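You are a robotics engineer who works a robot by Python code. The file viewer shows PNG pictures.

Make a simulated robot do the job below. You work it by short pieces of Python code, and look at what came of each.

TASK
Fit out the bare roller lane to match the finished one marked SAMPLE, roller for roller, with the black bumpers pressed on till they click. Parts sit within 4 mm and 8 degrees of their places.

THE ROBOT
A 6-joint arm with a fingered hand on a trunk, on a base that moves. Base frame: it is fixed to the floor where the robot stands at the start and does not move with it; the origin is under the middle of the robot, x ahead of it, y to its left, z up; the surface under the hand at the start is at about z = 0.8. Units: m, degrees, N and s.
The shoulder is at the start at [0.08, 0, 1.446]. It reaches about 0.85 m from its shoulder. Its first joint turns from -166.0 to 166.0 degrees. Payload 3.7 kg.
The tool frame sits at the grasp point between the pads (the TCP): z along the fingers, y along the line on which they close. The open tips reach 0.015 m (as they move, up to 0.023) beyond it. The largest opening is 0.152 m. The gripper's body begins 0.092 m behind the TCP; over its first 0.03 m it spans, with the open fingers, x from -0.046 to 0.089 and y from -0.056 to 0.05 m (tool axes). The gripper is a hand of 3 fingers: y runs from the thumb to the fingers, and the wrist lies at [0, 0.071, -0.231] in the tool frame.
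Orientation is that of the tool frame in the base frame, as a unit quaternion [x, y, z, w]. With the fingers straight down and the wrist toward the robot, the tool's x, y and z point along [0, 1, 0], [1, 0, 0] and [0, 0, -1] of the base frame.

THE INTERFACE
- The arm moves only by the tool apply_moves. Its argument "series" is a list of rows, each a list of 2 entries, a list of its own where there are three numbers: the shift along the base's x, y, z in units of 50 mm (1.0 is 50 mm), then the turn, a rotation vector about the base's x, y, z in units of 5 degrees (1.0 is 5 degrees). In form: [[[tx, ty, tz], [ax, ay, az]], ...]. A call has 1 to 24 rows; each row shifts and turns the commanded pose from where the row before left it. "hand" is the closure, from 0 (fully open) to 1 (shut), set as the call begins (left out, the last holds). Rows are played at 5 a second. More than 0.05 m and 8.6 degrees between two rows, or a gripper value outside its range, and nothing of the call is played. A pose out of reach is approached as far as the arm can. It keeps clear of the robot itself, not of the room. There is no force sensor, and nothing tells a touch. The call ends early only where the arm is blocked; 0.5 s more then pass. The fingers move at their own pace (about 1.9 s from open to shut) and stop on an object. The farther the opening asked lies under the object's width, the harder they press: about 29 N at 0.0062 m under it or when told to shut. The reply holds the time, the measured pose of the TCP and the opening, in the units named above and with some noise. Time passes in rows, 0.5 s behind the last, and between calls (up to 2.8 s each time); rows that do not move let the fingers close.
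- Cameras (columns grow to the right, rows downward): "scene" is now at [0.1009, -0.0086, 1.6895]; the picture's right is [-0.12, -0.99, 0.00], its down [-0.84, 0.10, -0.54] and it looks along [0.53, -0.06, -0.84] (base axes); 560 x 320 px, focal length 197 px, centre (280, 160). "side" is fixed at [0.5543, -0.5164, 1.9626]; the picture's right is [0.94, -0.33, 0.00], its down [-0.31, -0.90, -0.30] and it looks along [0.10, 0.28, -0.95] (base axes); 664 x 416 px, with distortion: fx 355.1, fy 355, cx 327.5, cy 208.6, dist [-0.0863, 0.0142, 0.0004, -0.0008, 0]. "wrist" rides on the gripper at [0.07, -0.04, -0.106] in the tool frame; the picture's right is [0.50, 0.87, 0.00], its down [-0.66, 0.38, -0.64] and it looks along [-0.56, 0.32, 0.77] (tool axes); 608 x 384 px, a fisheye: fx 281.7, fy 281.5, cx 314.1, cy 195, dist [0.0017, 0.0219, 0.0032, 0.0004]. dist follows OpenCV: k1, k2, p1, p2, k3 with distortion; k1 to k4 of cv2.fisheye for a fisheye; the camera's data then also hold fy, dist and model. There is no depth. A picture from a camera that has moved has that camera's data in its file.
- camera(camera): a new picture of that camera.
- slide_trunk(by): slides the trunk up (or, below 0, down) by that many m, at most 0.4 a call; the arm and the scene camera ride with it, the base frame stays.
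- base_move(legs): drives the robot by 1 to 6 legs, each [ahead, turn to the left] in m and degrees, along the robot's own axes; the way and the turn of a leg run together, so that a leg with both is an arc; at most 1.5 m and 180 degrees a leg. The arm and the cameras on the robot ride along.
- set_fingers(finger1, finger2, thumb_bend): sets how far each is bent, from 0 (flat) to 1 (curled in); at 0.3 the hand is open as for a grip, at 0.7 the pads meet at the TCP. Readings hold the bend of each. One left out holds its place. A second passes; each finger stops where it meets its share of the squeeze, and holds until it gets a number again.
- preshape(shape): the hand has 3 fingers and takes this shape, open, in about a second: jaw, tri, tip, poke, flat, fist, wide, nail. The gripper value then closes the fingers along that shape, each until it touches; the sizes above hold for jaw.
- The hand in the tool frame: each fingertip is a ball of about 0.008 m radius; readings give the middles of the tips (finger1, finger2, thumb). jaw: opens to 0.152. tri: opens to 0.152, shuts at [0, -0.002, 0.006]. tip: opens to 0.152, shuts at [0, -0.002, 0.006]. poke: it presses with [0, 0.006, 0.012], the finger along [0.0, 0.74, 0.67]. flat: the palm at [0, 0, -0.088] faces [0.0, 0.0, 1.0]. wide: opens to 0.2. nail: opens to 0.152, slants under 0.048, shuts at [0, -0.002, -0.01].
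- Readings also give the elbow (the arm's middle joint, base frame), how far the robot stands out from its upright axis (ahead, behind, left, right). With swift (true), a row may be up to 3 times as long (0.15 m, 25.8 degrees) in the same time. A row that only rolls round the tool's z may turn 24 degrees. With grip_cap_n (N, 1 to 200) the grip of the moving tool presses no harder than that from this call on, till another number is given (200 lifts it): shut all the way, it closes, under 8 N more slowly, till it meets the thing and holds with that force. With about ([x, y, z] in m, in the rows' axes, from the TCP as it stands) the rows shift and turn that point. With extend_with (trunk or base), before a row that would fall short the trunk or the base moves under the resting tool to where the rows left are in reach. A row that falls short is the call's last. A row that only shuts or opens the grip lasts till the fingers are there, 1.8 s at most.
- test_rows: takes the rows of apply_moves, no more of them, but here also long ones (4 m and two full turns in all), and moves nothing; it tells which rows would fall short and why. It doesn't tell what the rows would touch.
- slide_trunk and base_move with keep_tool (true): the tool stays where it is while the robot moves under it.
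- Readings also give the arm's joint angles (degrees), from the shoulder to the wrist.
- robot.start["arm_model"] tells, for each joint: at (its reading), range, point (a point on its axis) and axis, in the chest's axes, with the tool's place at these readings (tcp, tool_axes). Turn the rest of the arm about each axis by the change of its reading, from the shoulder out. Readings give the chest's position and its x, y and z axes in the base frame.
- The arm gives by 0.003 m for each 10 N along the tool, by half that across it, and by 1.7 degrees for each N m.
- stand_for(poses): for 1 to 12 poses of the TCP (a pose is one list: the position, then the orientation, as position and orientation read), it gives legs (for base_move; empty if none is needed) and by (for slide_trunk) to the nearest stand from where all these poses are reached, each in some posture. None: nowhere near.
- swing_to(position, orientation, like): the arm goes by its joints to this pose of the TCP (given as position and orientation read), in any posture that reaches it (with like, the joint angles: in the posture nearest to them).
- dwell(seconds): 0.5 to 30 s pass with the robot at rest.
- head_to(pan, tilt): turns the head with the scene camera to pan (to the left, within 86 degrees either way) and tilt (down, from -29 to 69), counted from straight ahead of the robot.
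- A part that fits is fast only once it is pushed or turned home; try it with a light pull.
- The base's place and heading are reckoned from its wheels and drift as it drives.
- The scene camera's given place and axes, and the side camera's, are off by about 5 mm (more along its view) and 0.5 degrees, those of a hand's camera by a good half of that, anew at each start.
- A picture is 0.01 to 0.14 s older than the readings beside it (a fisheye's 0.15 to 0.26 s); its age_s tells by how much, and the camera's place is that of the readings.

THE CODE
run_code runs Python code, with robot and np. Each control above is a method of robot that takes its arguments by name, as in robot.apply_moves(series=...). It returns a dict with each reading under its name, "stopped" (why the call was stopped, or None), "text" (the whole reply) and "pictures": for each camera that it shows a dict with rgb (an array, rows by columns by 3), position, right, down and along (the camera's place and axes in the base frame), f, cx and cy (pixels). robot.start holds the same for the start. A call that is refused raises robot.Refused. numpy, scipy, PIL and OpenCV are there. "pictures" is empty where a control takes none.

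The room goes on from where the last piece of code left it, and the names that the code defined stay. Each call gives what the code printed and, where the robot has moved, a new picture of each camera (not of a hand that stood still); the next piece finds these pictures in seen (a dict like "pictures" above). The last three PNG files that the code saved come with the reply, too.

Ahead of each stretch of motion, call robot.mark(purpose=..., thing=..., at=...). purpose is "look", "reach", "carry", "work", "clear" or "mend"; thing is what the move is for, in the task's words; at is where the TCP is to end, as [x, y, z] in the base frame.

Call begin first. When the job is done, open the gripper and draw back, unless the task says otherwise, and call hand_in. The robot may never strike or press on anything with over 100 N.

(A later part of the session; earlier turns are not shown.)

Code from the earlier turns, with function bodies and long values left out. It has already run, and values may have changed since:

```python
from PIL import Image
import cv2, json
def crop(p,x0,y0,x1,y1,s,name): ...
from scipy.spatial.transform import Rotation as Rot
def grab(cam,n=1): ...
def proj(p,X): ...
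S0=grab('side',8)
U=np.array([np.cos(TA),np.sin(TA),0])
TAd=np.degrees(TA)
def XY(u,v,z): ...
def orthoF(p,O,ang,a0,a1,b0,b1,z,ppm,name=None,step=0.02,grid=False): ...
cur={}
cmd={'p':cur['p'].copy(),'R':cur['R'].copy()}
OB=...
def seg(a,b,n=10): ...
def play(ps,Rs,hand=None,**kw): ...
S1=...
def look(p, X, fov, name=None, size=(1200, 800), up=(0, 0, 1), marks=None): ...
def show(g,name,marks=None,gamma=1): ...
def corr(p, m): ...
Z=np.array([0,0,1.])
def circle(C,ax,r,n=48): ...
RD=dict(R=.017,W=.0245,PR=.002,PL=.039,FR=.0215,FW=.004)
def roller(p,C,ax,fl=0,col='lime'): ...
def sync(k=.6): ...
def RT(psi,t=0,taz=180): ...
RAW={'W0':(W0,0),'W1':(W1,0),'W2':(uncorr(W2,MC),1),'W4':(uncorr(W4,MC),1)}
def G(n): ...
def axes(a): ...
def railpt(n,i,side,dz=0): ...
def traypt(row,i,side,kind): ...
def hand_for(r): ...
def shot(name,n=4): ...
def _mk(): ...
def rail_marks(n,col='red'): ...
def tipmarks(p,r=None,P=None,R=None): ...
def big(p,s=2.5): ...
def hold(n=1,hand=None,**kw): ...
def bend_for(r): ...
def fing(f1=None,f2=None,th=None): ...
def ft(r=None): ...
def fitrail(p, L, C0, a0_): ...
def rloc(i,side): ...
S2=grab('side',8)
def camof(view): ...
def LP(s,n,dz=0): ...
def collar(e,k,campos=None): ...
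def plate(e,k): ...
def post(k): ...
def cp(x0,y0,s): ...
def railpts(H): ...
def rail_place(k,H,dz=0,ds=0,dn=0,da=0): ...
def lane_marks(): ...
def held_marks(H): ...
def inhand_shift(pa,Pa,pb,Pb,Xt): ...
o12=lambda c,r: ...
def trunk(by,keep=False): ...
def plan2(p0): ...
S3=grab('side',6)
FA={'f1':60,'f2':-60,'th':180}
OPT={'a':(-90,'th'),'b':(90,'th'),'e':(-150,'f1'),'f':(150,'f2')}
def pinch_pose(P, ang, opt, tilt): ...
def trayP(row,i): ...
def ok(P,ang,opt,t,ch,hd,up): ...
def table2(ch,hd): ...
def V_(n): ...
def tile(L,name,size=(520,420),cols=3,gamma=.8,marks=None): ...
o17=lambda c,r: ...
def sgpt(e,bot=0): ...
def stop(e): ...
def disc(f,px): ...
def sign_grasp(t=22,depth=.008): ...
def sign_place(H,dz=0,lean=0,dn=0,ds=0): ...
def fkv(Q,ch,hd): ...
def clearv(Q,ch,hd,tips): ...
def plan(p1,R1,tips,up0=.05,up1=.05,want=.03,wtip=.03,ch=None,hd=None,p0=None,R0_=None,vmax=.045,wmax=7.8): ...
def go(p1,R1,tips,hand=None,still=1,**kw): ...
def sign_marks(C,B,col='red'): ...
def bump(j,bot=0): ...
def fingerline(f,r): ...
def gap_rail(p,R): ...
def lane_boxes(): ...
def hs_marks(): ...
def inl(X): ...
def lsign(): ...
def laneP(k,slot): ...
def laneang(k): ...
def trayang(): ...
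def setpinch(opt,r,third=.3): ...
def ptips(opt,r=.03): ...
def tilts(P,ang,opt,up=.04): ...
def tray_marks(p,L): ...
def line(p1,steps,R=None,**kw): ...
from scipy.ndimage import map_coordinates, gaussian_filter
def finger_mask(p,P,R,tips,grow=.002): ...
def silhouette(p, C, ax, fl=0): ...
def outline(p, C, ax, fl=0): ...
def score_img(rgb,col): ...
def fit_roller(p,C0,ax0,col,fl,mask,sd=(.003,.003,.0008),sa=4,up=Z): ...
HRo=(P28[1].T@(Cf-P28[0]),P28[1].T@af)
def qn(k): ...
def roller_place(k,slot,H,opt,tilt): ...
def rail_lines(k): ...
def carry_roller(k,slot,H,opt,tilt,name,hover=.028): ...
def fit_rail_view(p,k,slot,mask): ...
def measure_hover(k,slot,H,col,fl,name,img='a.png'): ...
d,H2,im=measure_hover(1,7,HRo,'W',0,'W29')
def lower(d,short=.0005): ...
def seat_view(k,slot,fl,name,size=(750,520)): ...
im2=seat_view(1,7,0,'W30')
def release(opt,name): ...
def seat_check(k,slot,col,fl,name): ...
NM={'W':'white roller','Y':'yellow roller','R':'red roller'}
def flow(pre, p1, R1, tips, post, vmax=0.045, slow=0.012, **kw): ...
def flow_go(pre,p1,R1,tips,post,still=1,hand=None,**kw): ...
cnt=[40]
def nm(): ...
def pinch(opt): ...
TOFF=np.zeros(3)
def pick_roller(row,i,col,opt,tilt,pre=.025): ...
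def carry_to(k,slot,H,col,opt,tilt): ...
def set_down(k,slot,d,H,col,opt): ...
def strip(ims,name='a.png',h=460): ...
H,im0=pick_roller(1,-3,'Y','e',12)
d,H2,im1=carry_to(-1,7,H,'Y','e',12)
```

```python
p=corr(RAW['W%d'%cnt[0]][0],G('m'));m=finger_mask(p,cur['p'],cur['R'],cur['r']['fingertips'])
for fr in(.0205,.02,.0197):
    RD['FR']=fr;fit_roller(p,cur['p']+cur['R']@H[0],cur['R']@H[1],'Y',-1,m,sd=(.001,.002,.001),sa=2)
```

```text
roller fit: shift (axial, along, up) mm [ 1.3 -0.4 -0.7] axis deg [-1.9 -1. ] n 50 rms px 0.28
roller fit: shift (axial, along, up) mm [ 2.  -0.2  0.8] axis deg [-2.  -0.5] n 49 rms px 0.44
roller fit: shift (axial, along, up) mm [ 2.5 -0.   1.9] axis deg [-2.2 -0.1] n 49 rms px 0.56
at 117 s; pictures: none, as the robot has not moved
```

```python
RD['FR']=.02035
def set_down(k,slot,d,H,col,opt):
    fl=-1 if col=='Y' else 0
    assert np.hypot(d[0],d[1])<.0045
    a=cur['R']@H[1];Nn=axes(G(qn(k))[3])[1];Nn=Nn*np.sign(a@Nn);Rc=Rot.from_rotvec(np.cross(a,Nn)*.75).as_matrix()
    R1=Rc@cmd['R'];p0=cmd['p']+cmd['R']@H[0]-R1@H[0]+d*[1,1,0]
    play([p0+Z*d[2]*s for s in(.06,.28,.54,.75,.9,1,1)],[R1]*7)
    p=shot(nm());m=finger_mask(p,cur['p'],cur['R'],cur['r']['fingertips'])
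    C0=cur['p']+cur['R']@H[0];C,a,e=fit_roller(p,C0,cur['R']@H[1],col,fl,m,sd=(.002,.003,.001),sa=3)
    if np.linalg.norm(C-C0)>.003 or len(e)<12:
        print('NOT RELEASED');return False,show(look(p,C0,.10,None,(750,560),up=Z),None,roller(p,C0,cur['R']@H[1],fl),.9)
    release(opt,NM[col]);return True,seat_check(k,slot,col,fl,nm())
def seat_check(k,slot,col,fl,name):
    p=shot(name);Nn=axes(G(qn(k))[3])[1];T_=railpt(qn(k),slot-4,0,-.0063)
    return show(look(p,T_,.10,None,(650,560),up=Z),None,roller(p,T_,Nn,k if fl else 0)+rail_lines(k),.9)
d,H2,im1=measure_hover(-1,7,H,'Y',-1,nm())
ok_,im2=set_down(-1,7,d,H2,'Y','e');strip([im2],h=520)
```

```text
roller fit: shift (axial, along, up) mm [ 1.6 -0.3 -0.1] axis deg [-2.1 -1. ] n 50 rms px 0.28
rail in view: dn 1.2 (score 83) ds 1.4 (score 63) n 143
to go: along 2.9 across 0.6 down 33.8; axis yaw 2.1 tilt -1.0
t 119.2 err [-0.2 -1.9  1.8] [ 0.01 -0.01  0.04] q [  67.7   25.7   85.9   36.8 -103.3   90. ] chest [0.2328 0.0933 1.3603] bend [0.3, 0.63, 0.64] open 0.0815
roller fit: shift (axial, along, up) mm [-1.4  0.5  0.8] axis deg [-0.1 -1.6] n 43 rms px 0.43
t 120.2 r [84.7 32.2 32.6] z [6.2 6.4 7.2] bend [0.3, 0.57, 0.58] stopped None
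at 120 s; pictures: scene, wrist, side, a.png
```

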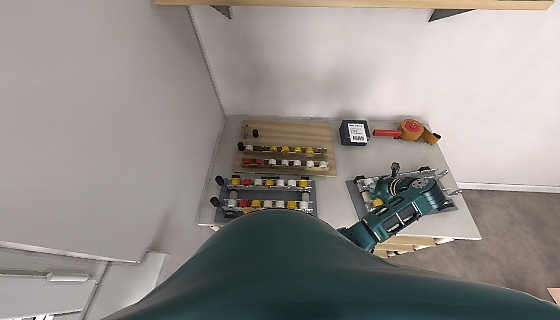

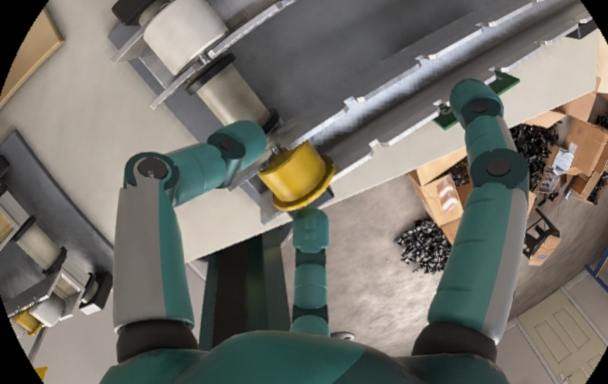

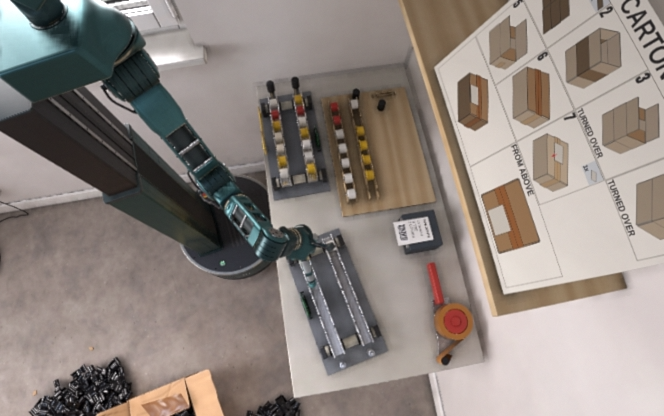

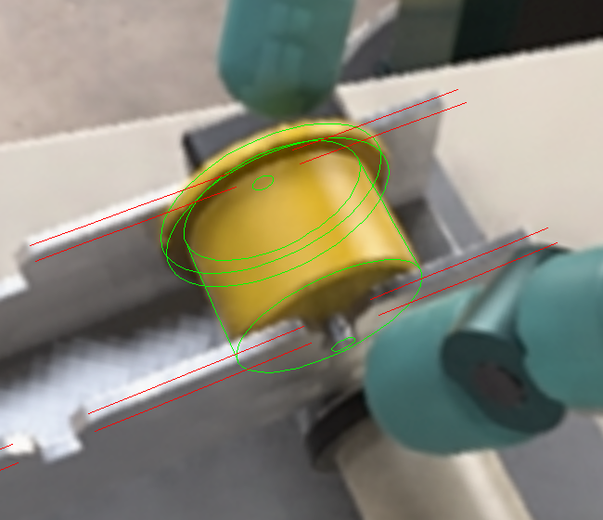

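```python
def cycle(row,i,col,k,slot,opt0,t0,opt1=None,t1=None,name='a.png'):
    opt1=opt1 or opt0;t1=t1 or t0;sync(.3)
    H,im0=pick_roller(row,i,col,opt0,t0)
    d,H2,im1=carry_to(k,slot,H,col,opt1,t1)
    globals().update(H=H,H2=H2,d=d)
    if np.linalg.norm(H2[0]-H[0])>.005: strip([im0,im1],name);print('IN-HAND POSE ODD');return False
    ok_,im2=set_down(k,slot,d,H2,col,opt1);strip([im0,im1,im2],name,h=420);return ok_
cycle(1,3,'W',-1,6,'e',12)
```

```text
{'arm': 0.071, 'tip': 0.03, 'margin': 4.9, 'zmax': 0.949, 'q': [-10.0, 45.0, 45.0, -3.0, -56.0, 167.0]}
t 124.5 err [-0.6  0.3  1.8] [-0.23  0.29 -0.19] q [ -9.9  47.9  34.9  -3.7 -47.8 168. ] chest [0.2332 0.0939 1.3602] bend [0.3, 0.57, 0.58] open 0.0881
t 125.7 r [84.7 22.2 19.6] z [6.2 8.3 5.4] bend [0.3, 0.63, 0.63] stopped None
tip gap 36.1
{'arm': 0.064, 'tip': 0.025, 'margin': 5.0, 'zmax': 0.975, 'q': [70.0, 36.0, 77.0, 37.0, -107.0, 89.0]}
t 130.4 err [-0.1 -1.6  0.4] [ 0.06  0.14 -0.  ] q [  69.4   35.5   74.7   36.4 -104.5   86.6] chest [0.2332 0.0935 1.3602] bend [0.3, 0.64, 0.64] open 0.0803
t 130.4 r [84.7 20.2 19.6] z [6.2 5.8 5.4] bend [0.3, 0.64, 0.64] stopped None
roller fit: shift (axial, along, up) mm [-1.6 -1.6  0.1] axis deg [ 0.2 -0.1] n 7 rms px 1.38
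rail in view: dn -0.5 (score 101) ds 0.8 (score 57) n 152
to go: along 0.7 across 1.2 down 28.5; axis yaw -0.2 tilt -0.3
t 132.8 err [-0.6 -1.9  1.5] [ 0.09 -0.07 -0.09] q [  69.5   34.3   70.7   36.1 -100.2   83.4] chest [0.2304 0.0929 1.3607] bend [0.3, 0.65, 0.64] open 0.0803
roller fit: shift (axial, along, up) mm [-2.   4.6  0.1] axis deg [ 0.3 -1.9] n 7 rms px 0.92
NOT RELEASED
at 133 s; pictures: scene, wrist, side, a.png
```

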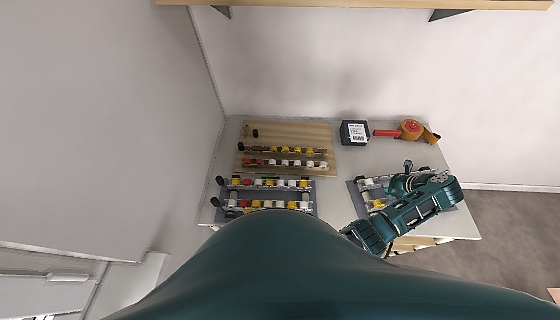

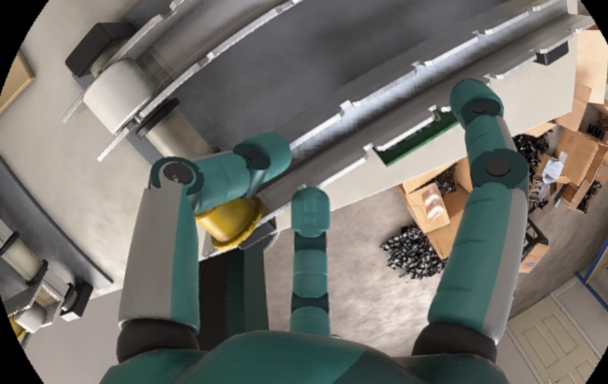

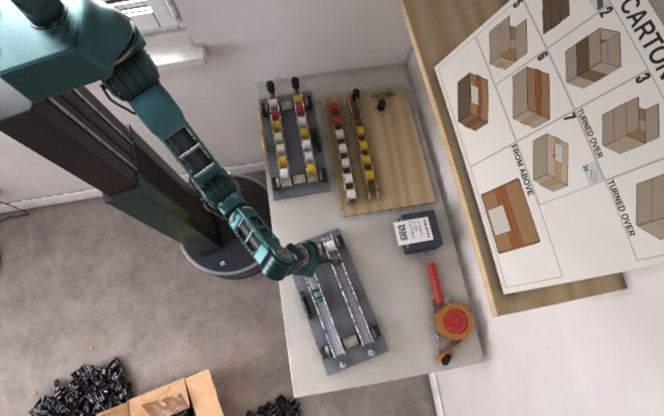

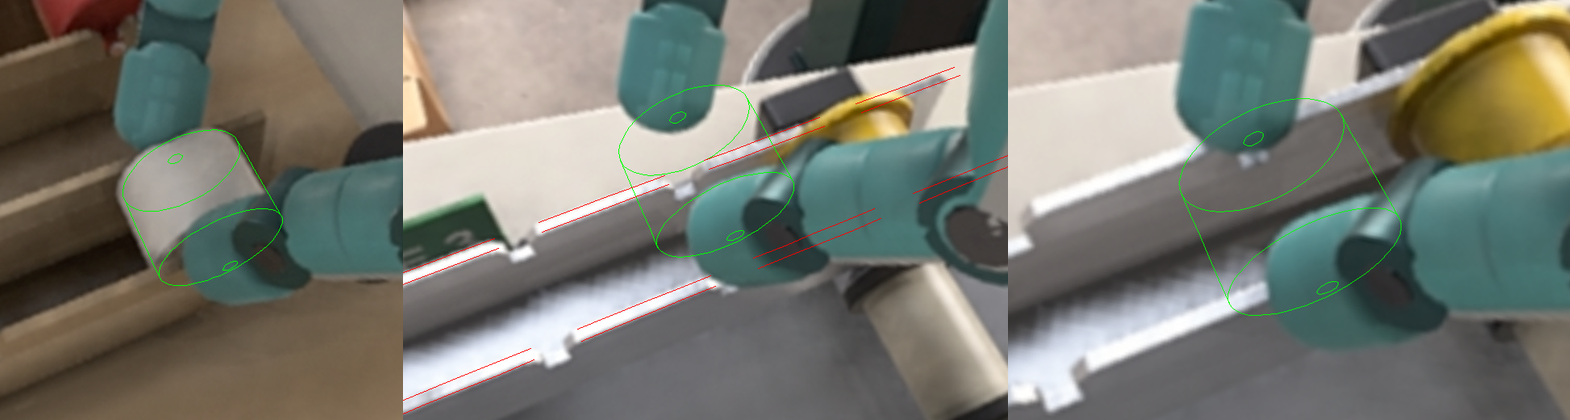

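```python
S4=grab('side',8);C4=grab('scene',8);cs=dict(camof('S'),rgb=S4['rgb']);cs0=dict(camof('S'),rgb=S0['rgb'])
X=traypt(1,3,0,'pin')
a=[np.array(show(look(c,X,.16,None,(390,390),up=U),None)) for c in(cs0,cs)]+[np.array(show(look(C4,X,.16,None,(390,390),up=U),None))]
names=['W27','W41','W%d'%(cnt[0]-2)];print(names,cnt)
b=[cv2.resize(RAW[n][0]['rgb'][115:245,230:360],(390,390),interpolation=cv2.INTER_CUBIC) for n in names]
Image.fromarray((255*(np.vstack([np.hstack(a),np.hstack(b)])/255.)**.8).astype(np.uint8)).save('a.png')
```

```text
['W27', 'W41', 'W46'] [48]
at 135 s; pictures: a.png
```

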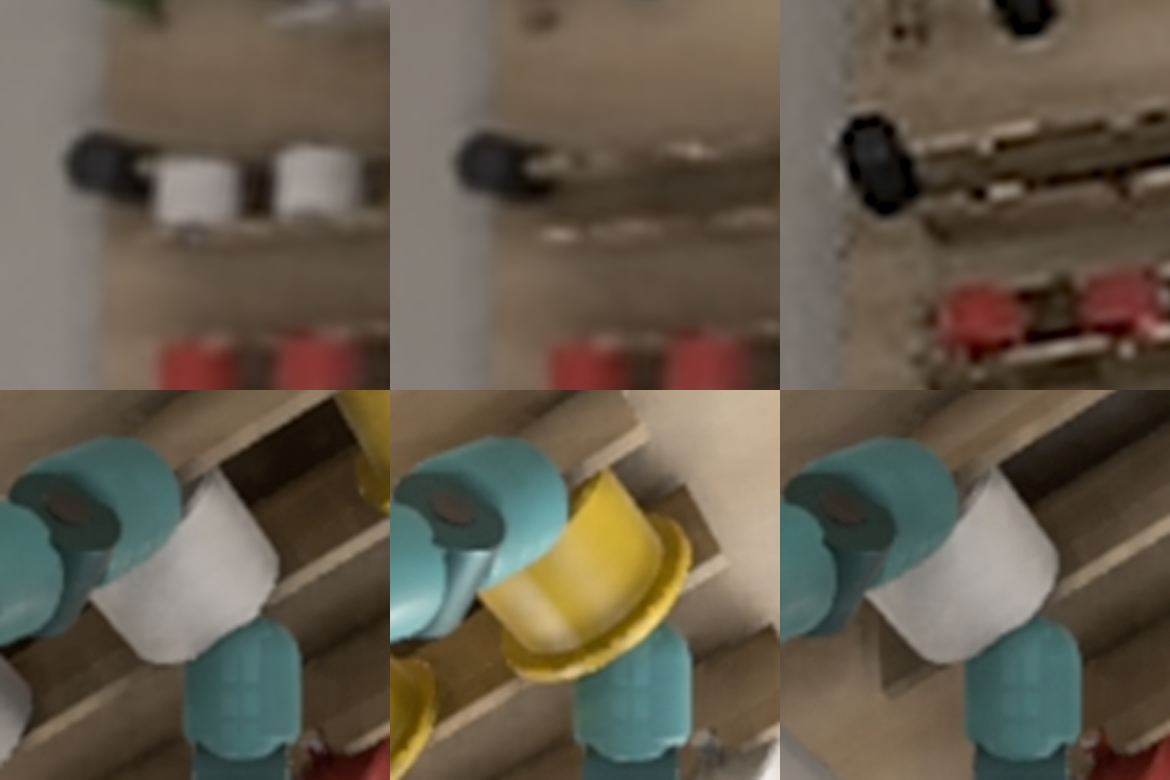

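```python
orthoF(cs,(0,0),TAd,0.45,1.12,-0.65,0.5,0.84,1350,'a.png',0.05)
crop(C4,200,110,490,260,5,'b.png')
crop(S4,100,150,340,416,4,'c.png')
```

```text
at 135 s; pictures: a.png, b.png, c.png
```

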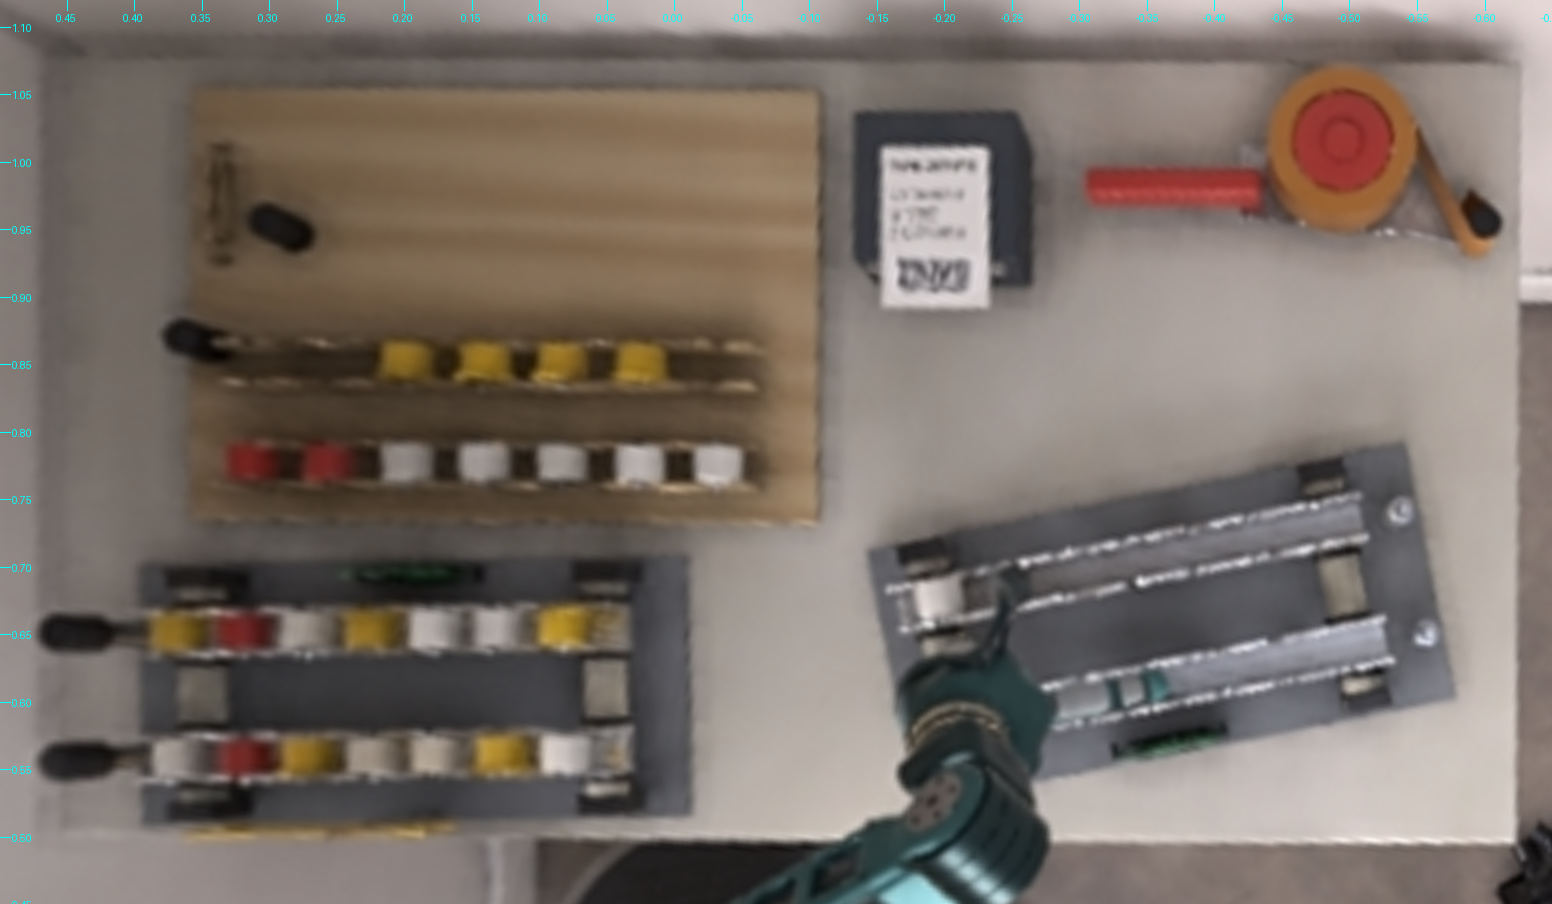

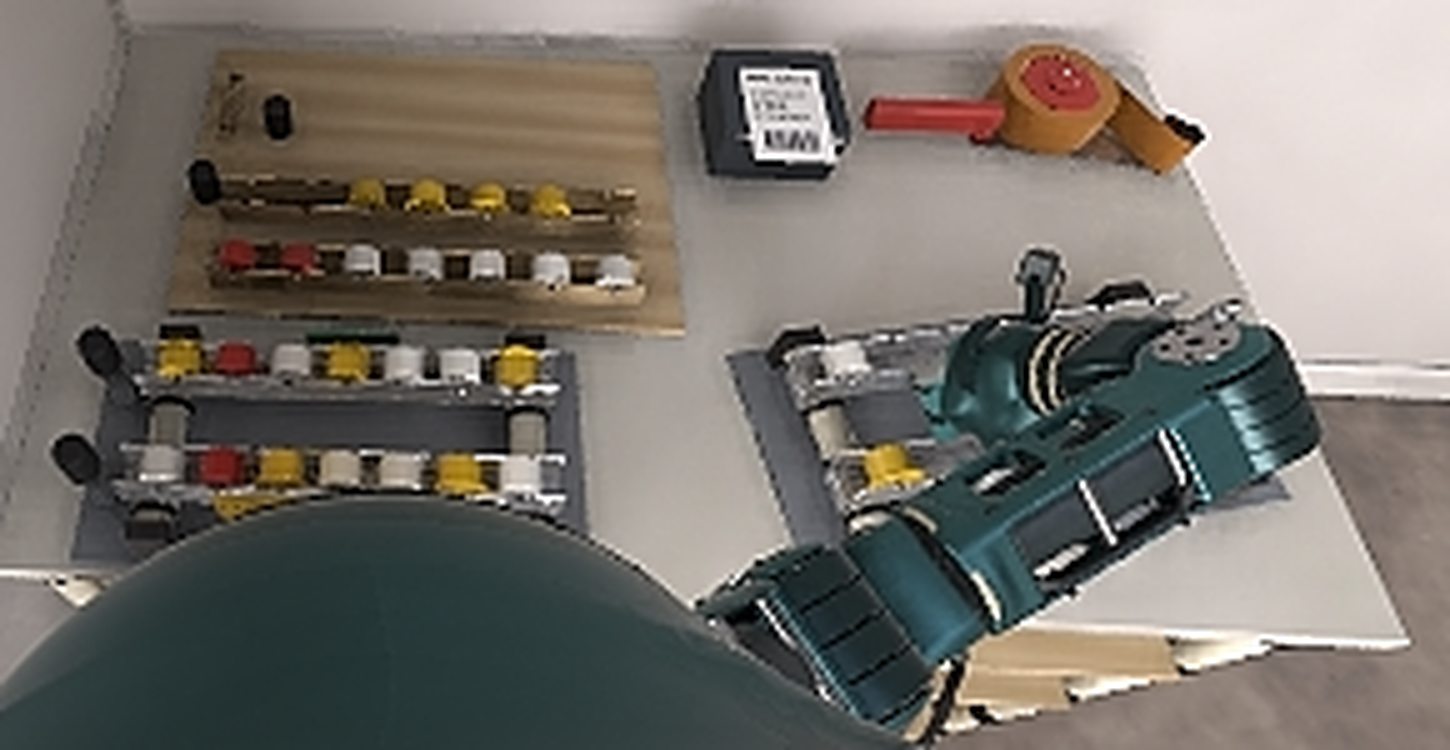

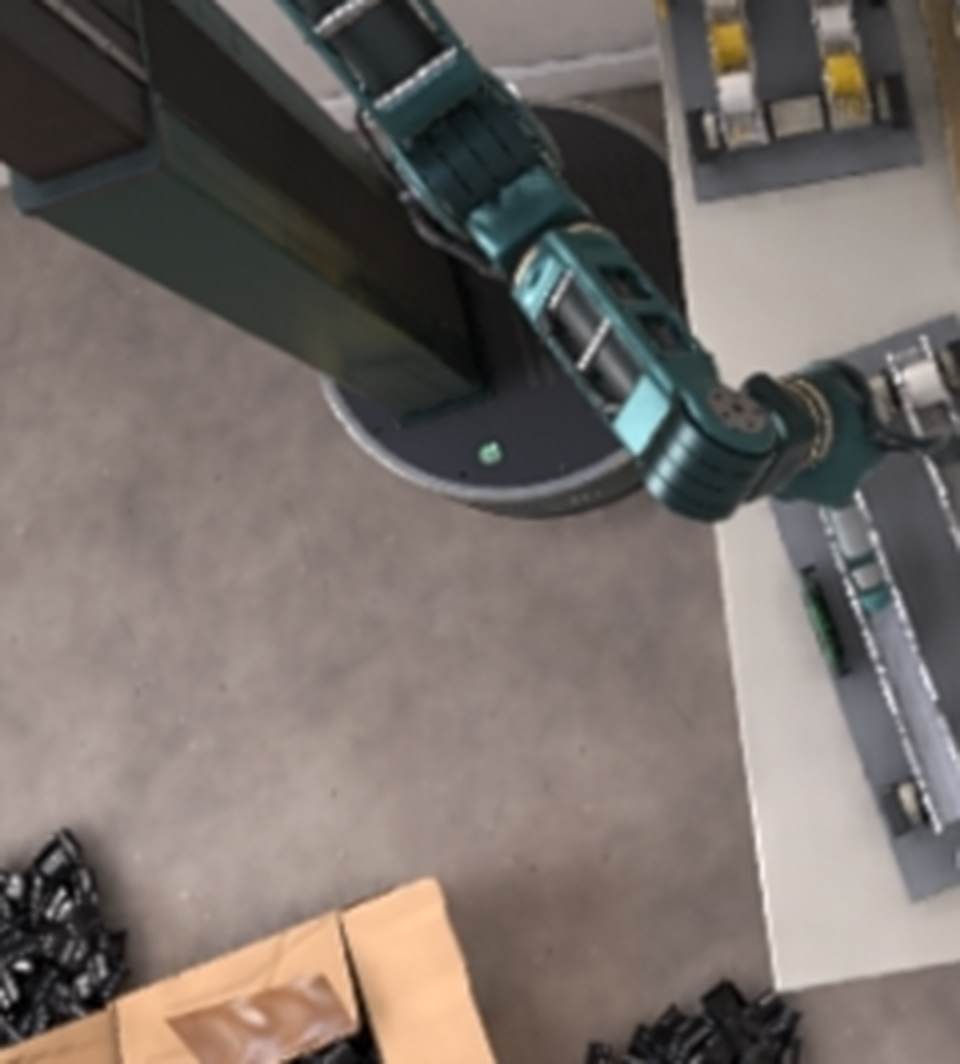

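```python
def norm(a): a=a.astype(float);return a/a.mean()
dd=np.min([np.clip(norm(S4['rgb']).mean(2)-norm(s['rgb']).mean(2),0,9) for s in(S0,S1,S2,S3)],0)
o=(S4['rgb']*.6).astype(np.uint8);o[...,0]=np.clip(o[...,0]+dd*500,0,255);Image.fromarray(o).resize((1460,915),Image.LANCZOS).save('a.png')
crop(RAW['W47'][0],0,0,608,384,2.5,'b.png')
```

```text
at 135 s; pictures: a.png, b.png
```

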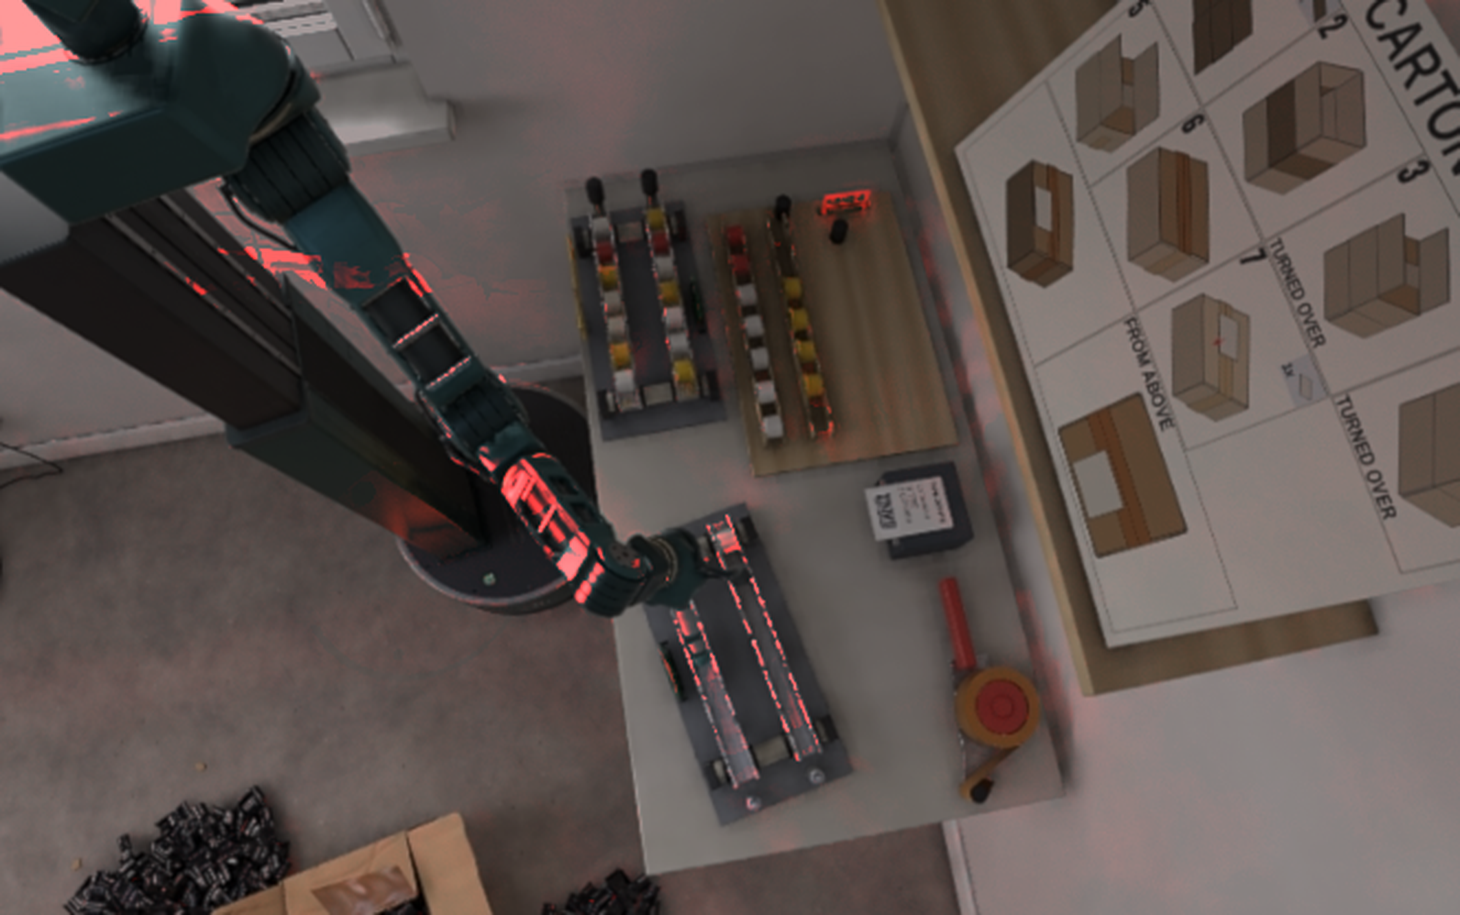

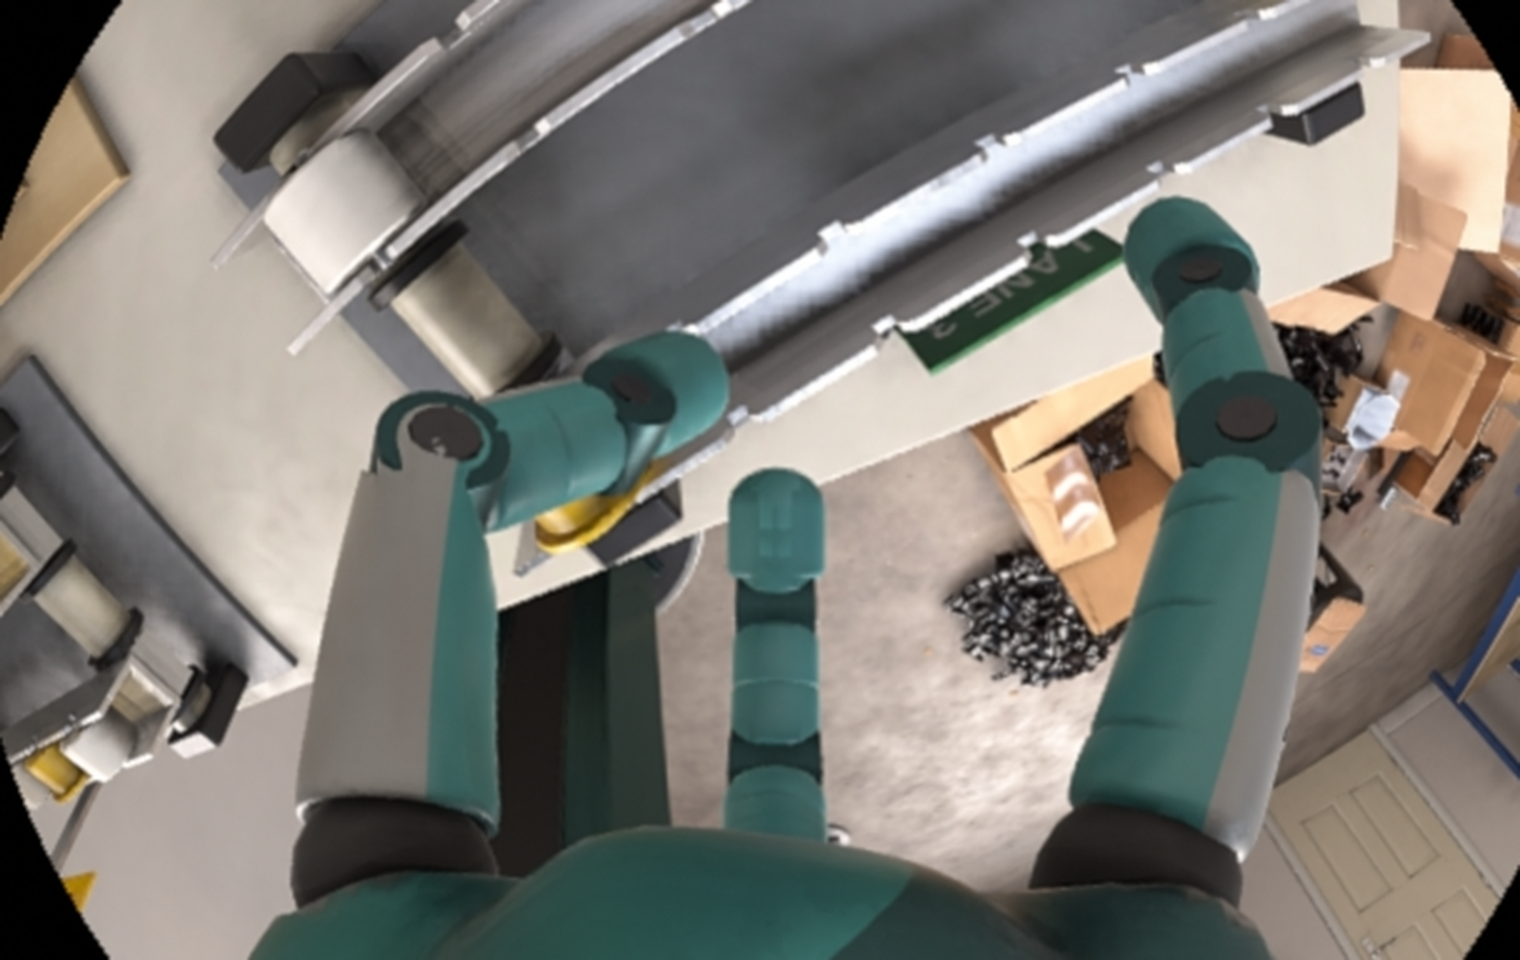

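```python
C4=grab('scene',16);S4=grab('side',16)
crop(C4,205,160,345,230,10,'a.png')
crop(C4,0,0,560,320,2.7,'b.png')
crop(RAW['W48'][0],0,0,608,384,2.5,'c.png')
```

```text
at 135 s; pictures: a.png, b.png, c.png
```

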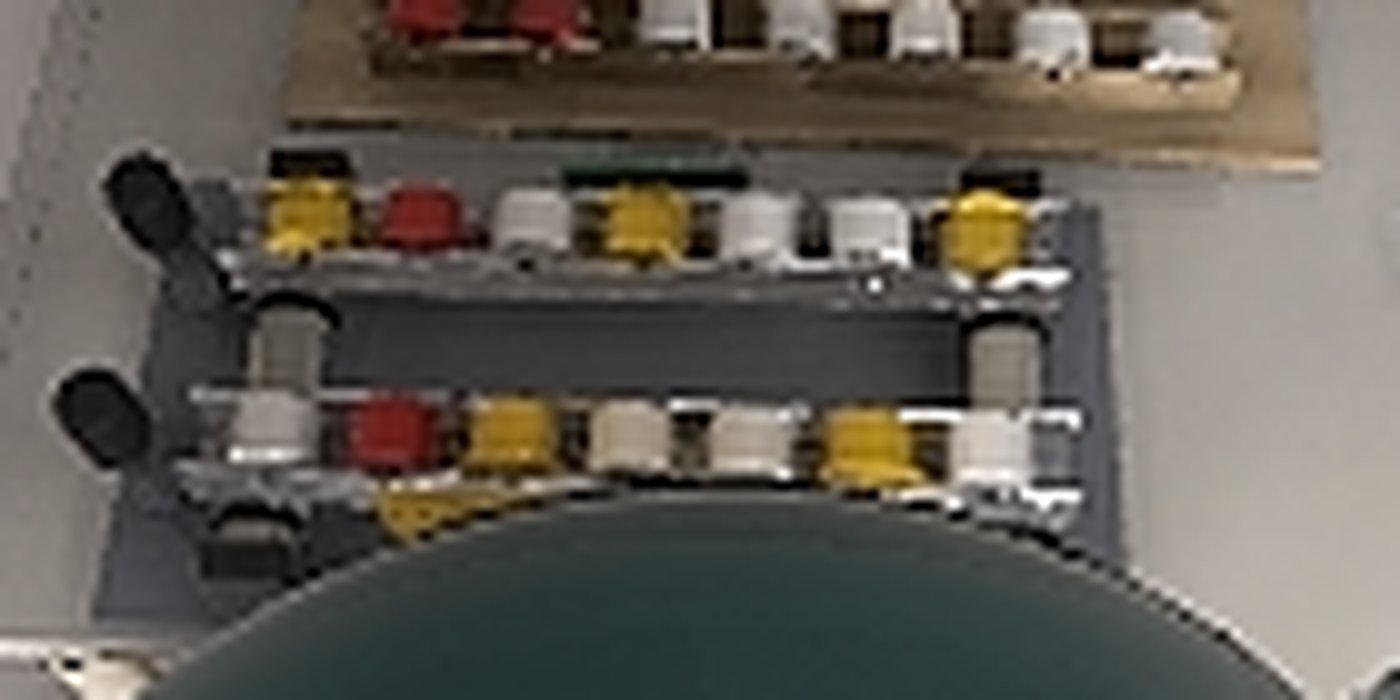

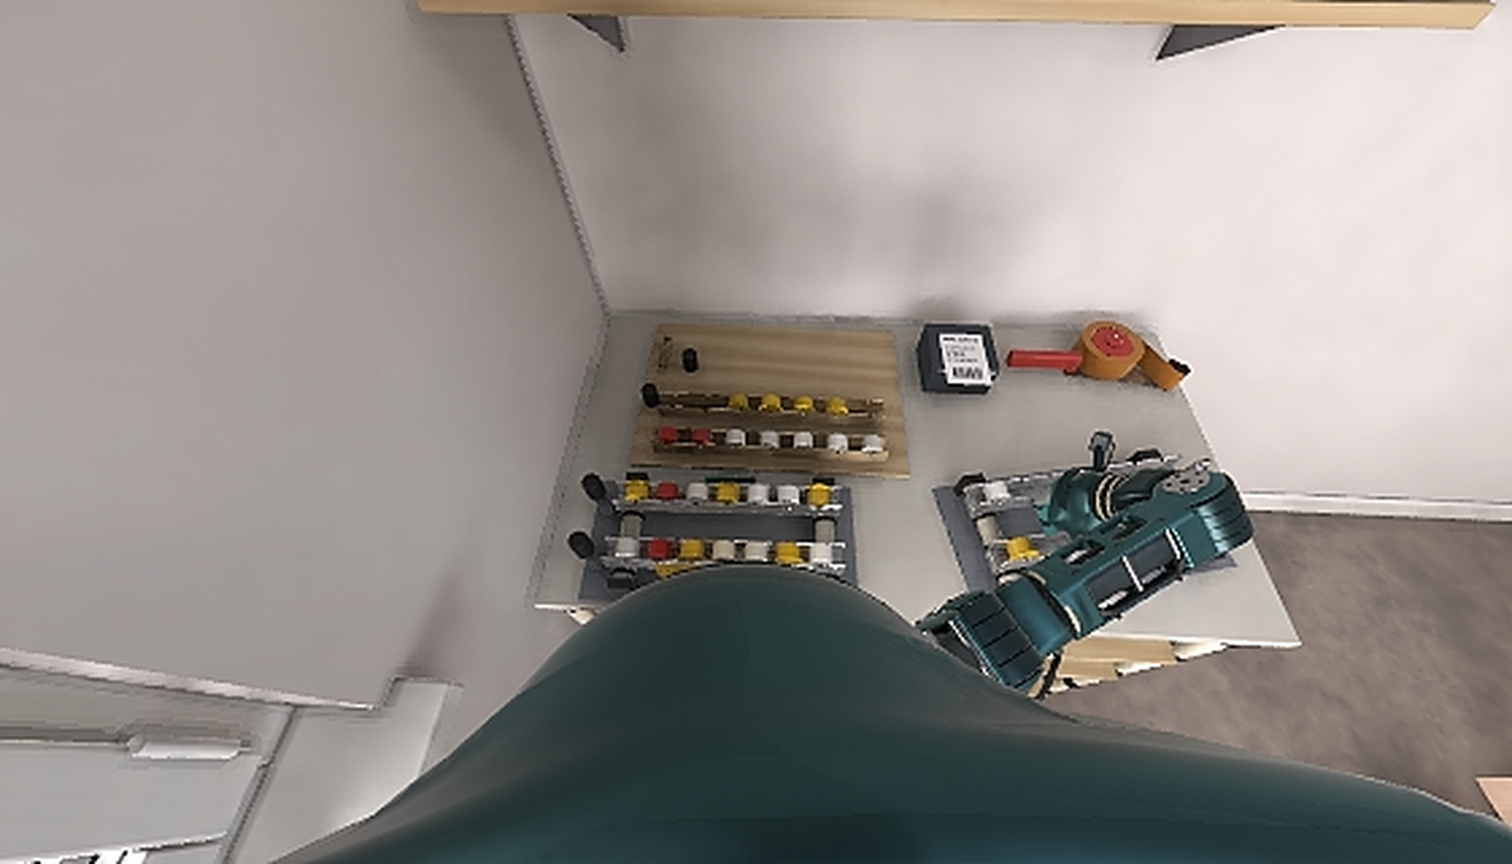

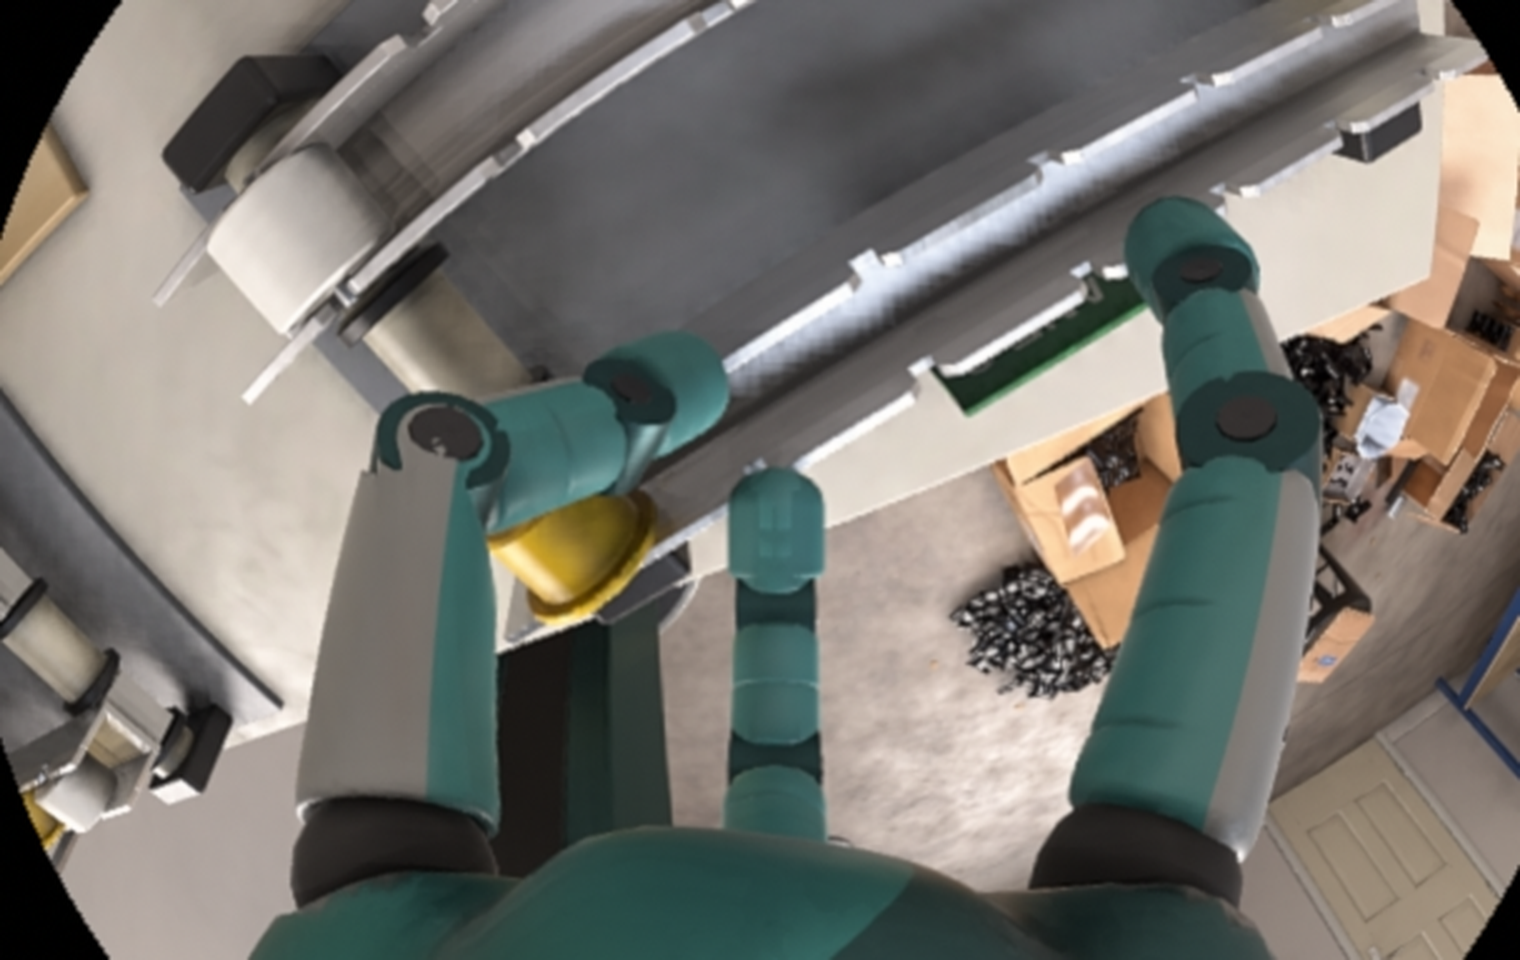

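```python
for n in('W27','W46'):
    p=corr(RAW[n][0],G('m'));row,i=(1,2) if n=='W27' else (1,3);C=traypt(row,i,0,'pin');pG,RG_=pinch_pose(trayP(row,i),trayang(),'e',12)
    fit_roller(p,C,axes(G('tr')[3])[1],'W',0,finger_mask(p,pG,RG_,ptips('e',.021)),sd=(.003,.003,.003))
pL=XY(.70,-.10,1.02);RL_=RT(215,15,150)
robot.mark(purpose='mend',thing='dropped white roller',at=pL.tolist())
sync();flow_go(.03,pL,RL_,ptips('e'),.001,up0=.04,up1=.0)
W49=shot(nm());S5=grab('side',12);C5=grab('scene',12)
crop(W49,0,0,608,384,2.5,'a.png');crop(S5,130,130,370,416,4,'b.png');crop(C5,300,140,560,320,5.5,'c.png')
```

```text
roller fit: shift (axial, along, up) mm [-0.9  1.9  1.5] axis deg [ 0.1 -0. ] n 40 rms px 0.13
roller fit: shift (axial, along, up) mm [0.2 1.4 1.6] axis deg [-0.5  0.4] n 39 rms px 0.19
{'arm': 0.078, 'tip': 0.041, 'margin': 6.9, 'zmax': 1.021, 'q': [50.0, 27.0, 108.0, 42.0, -104.0, 122.0]}
t 137.2 err [1.7 0.7 0.4] [ 0.13  0.24 -0.04] q [  49.8   27.   108.7   42.2 -103.7  122.3] chest [0.2318 0.0924 1.361 ] bend [0.3, 0.64, 0.64] open 0.0803
at 137 s; pictures: scene, wrist, side, a.png, b.png, c.png
```

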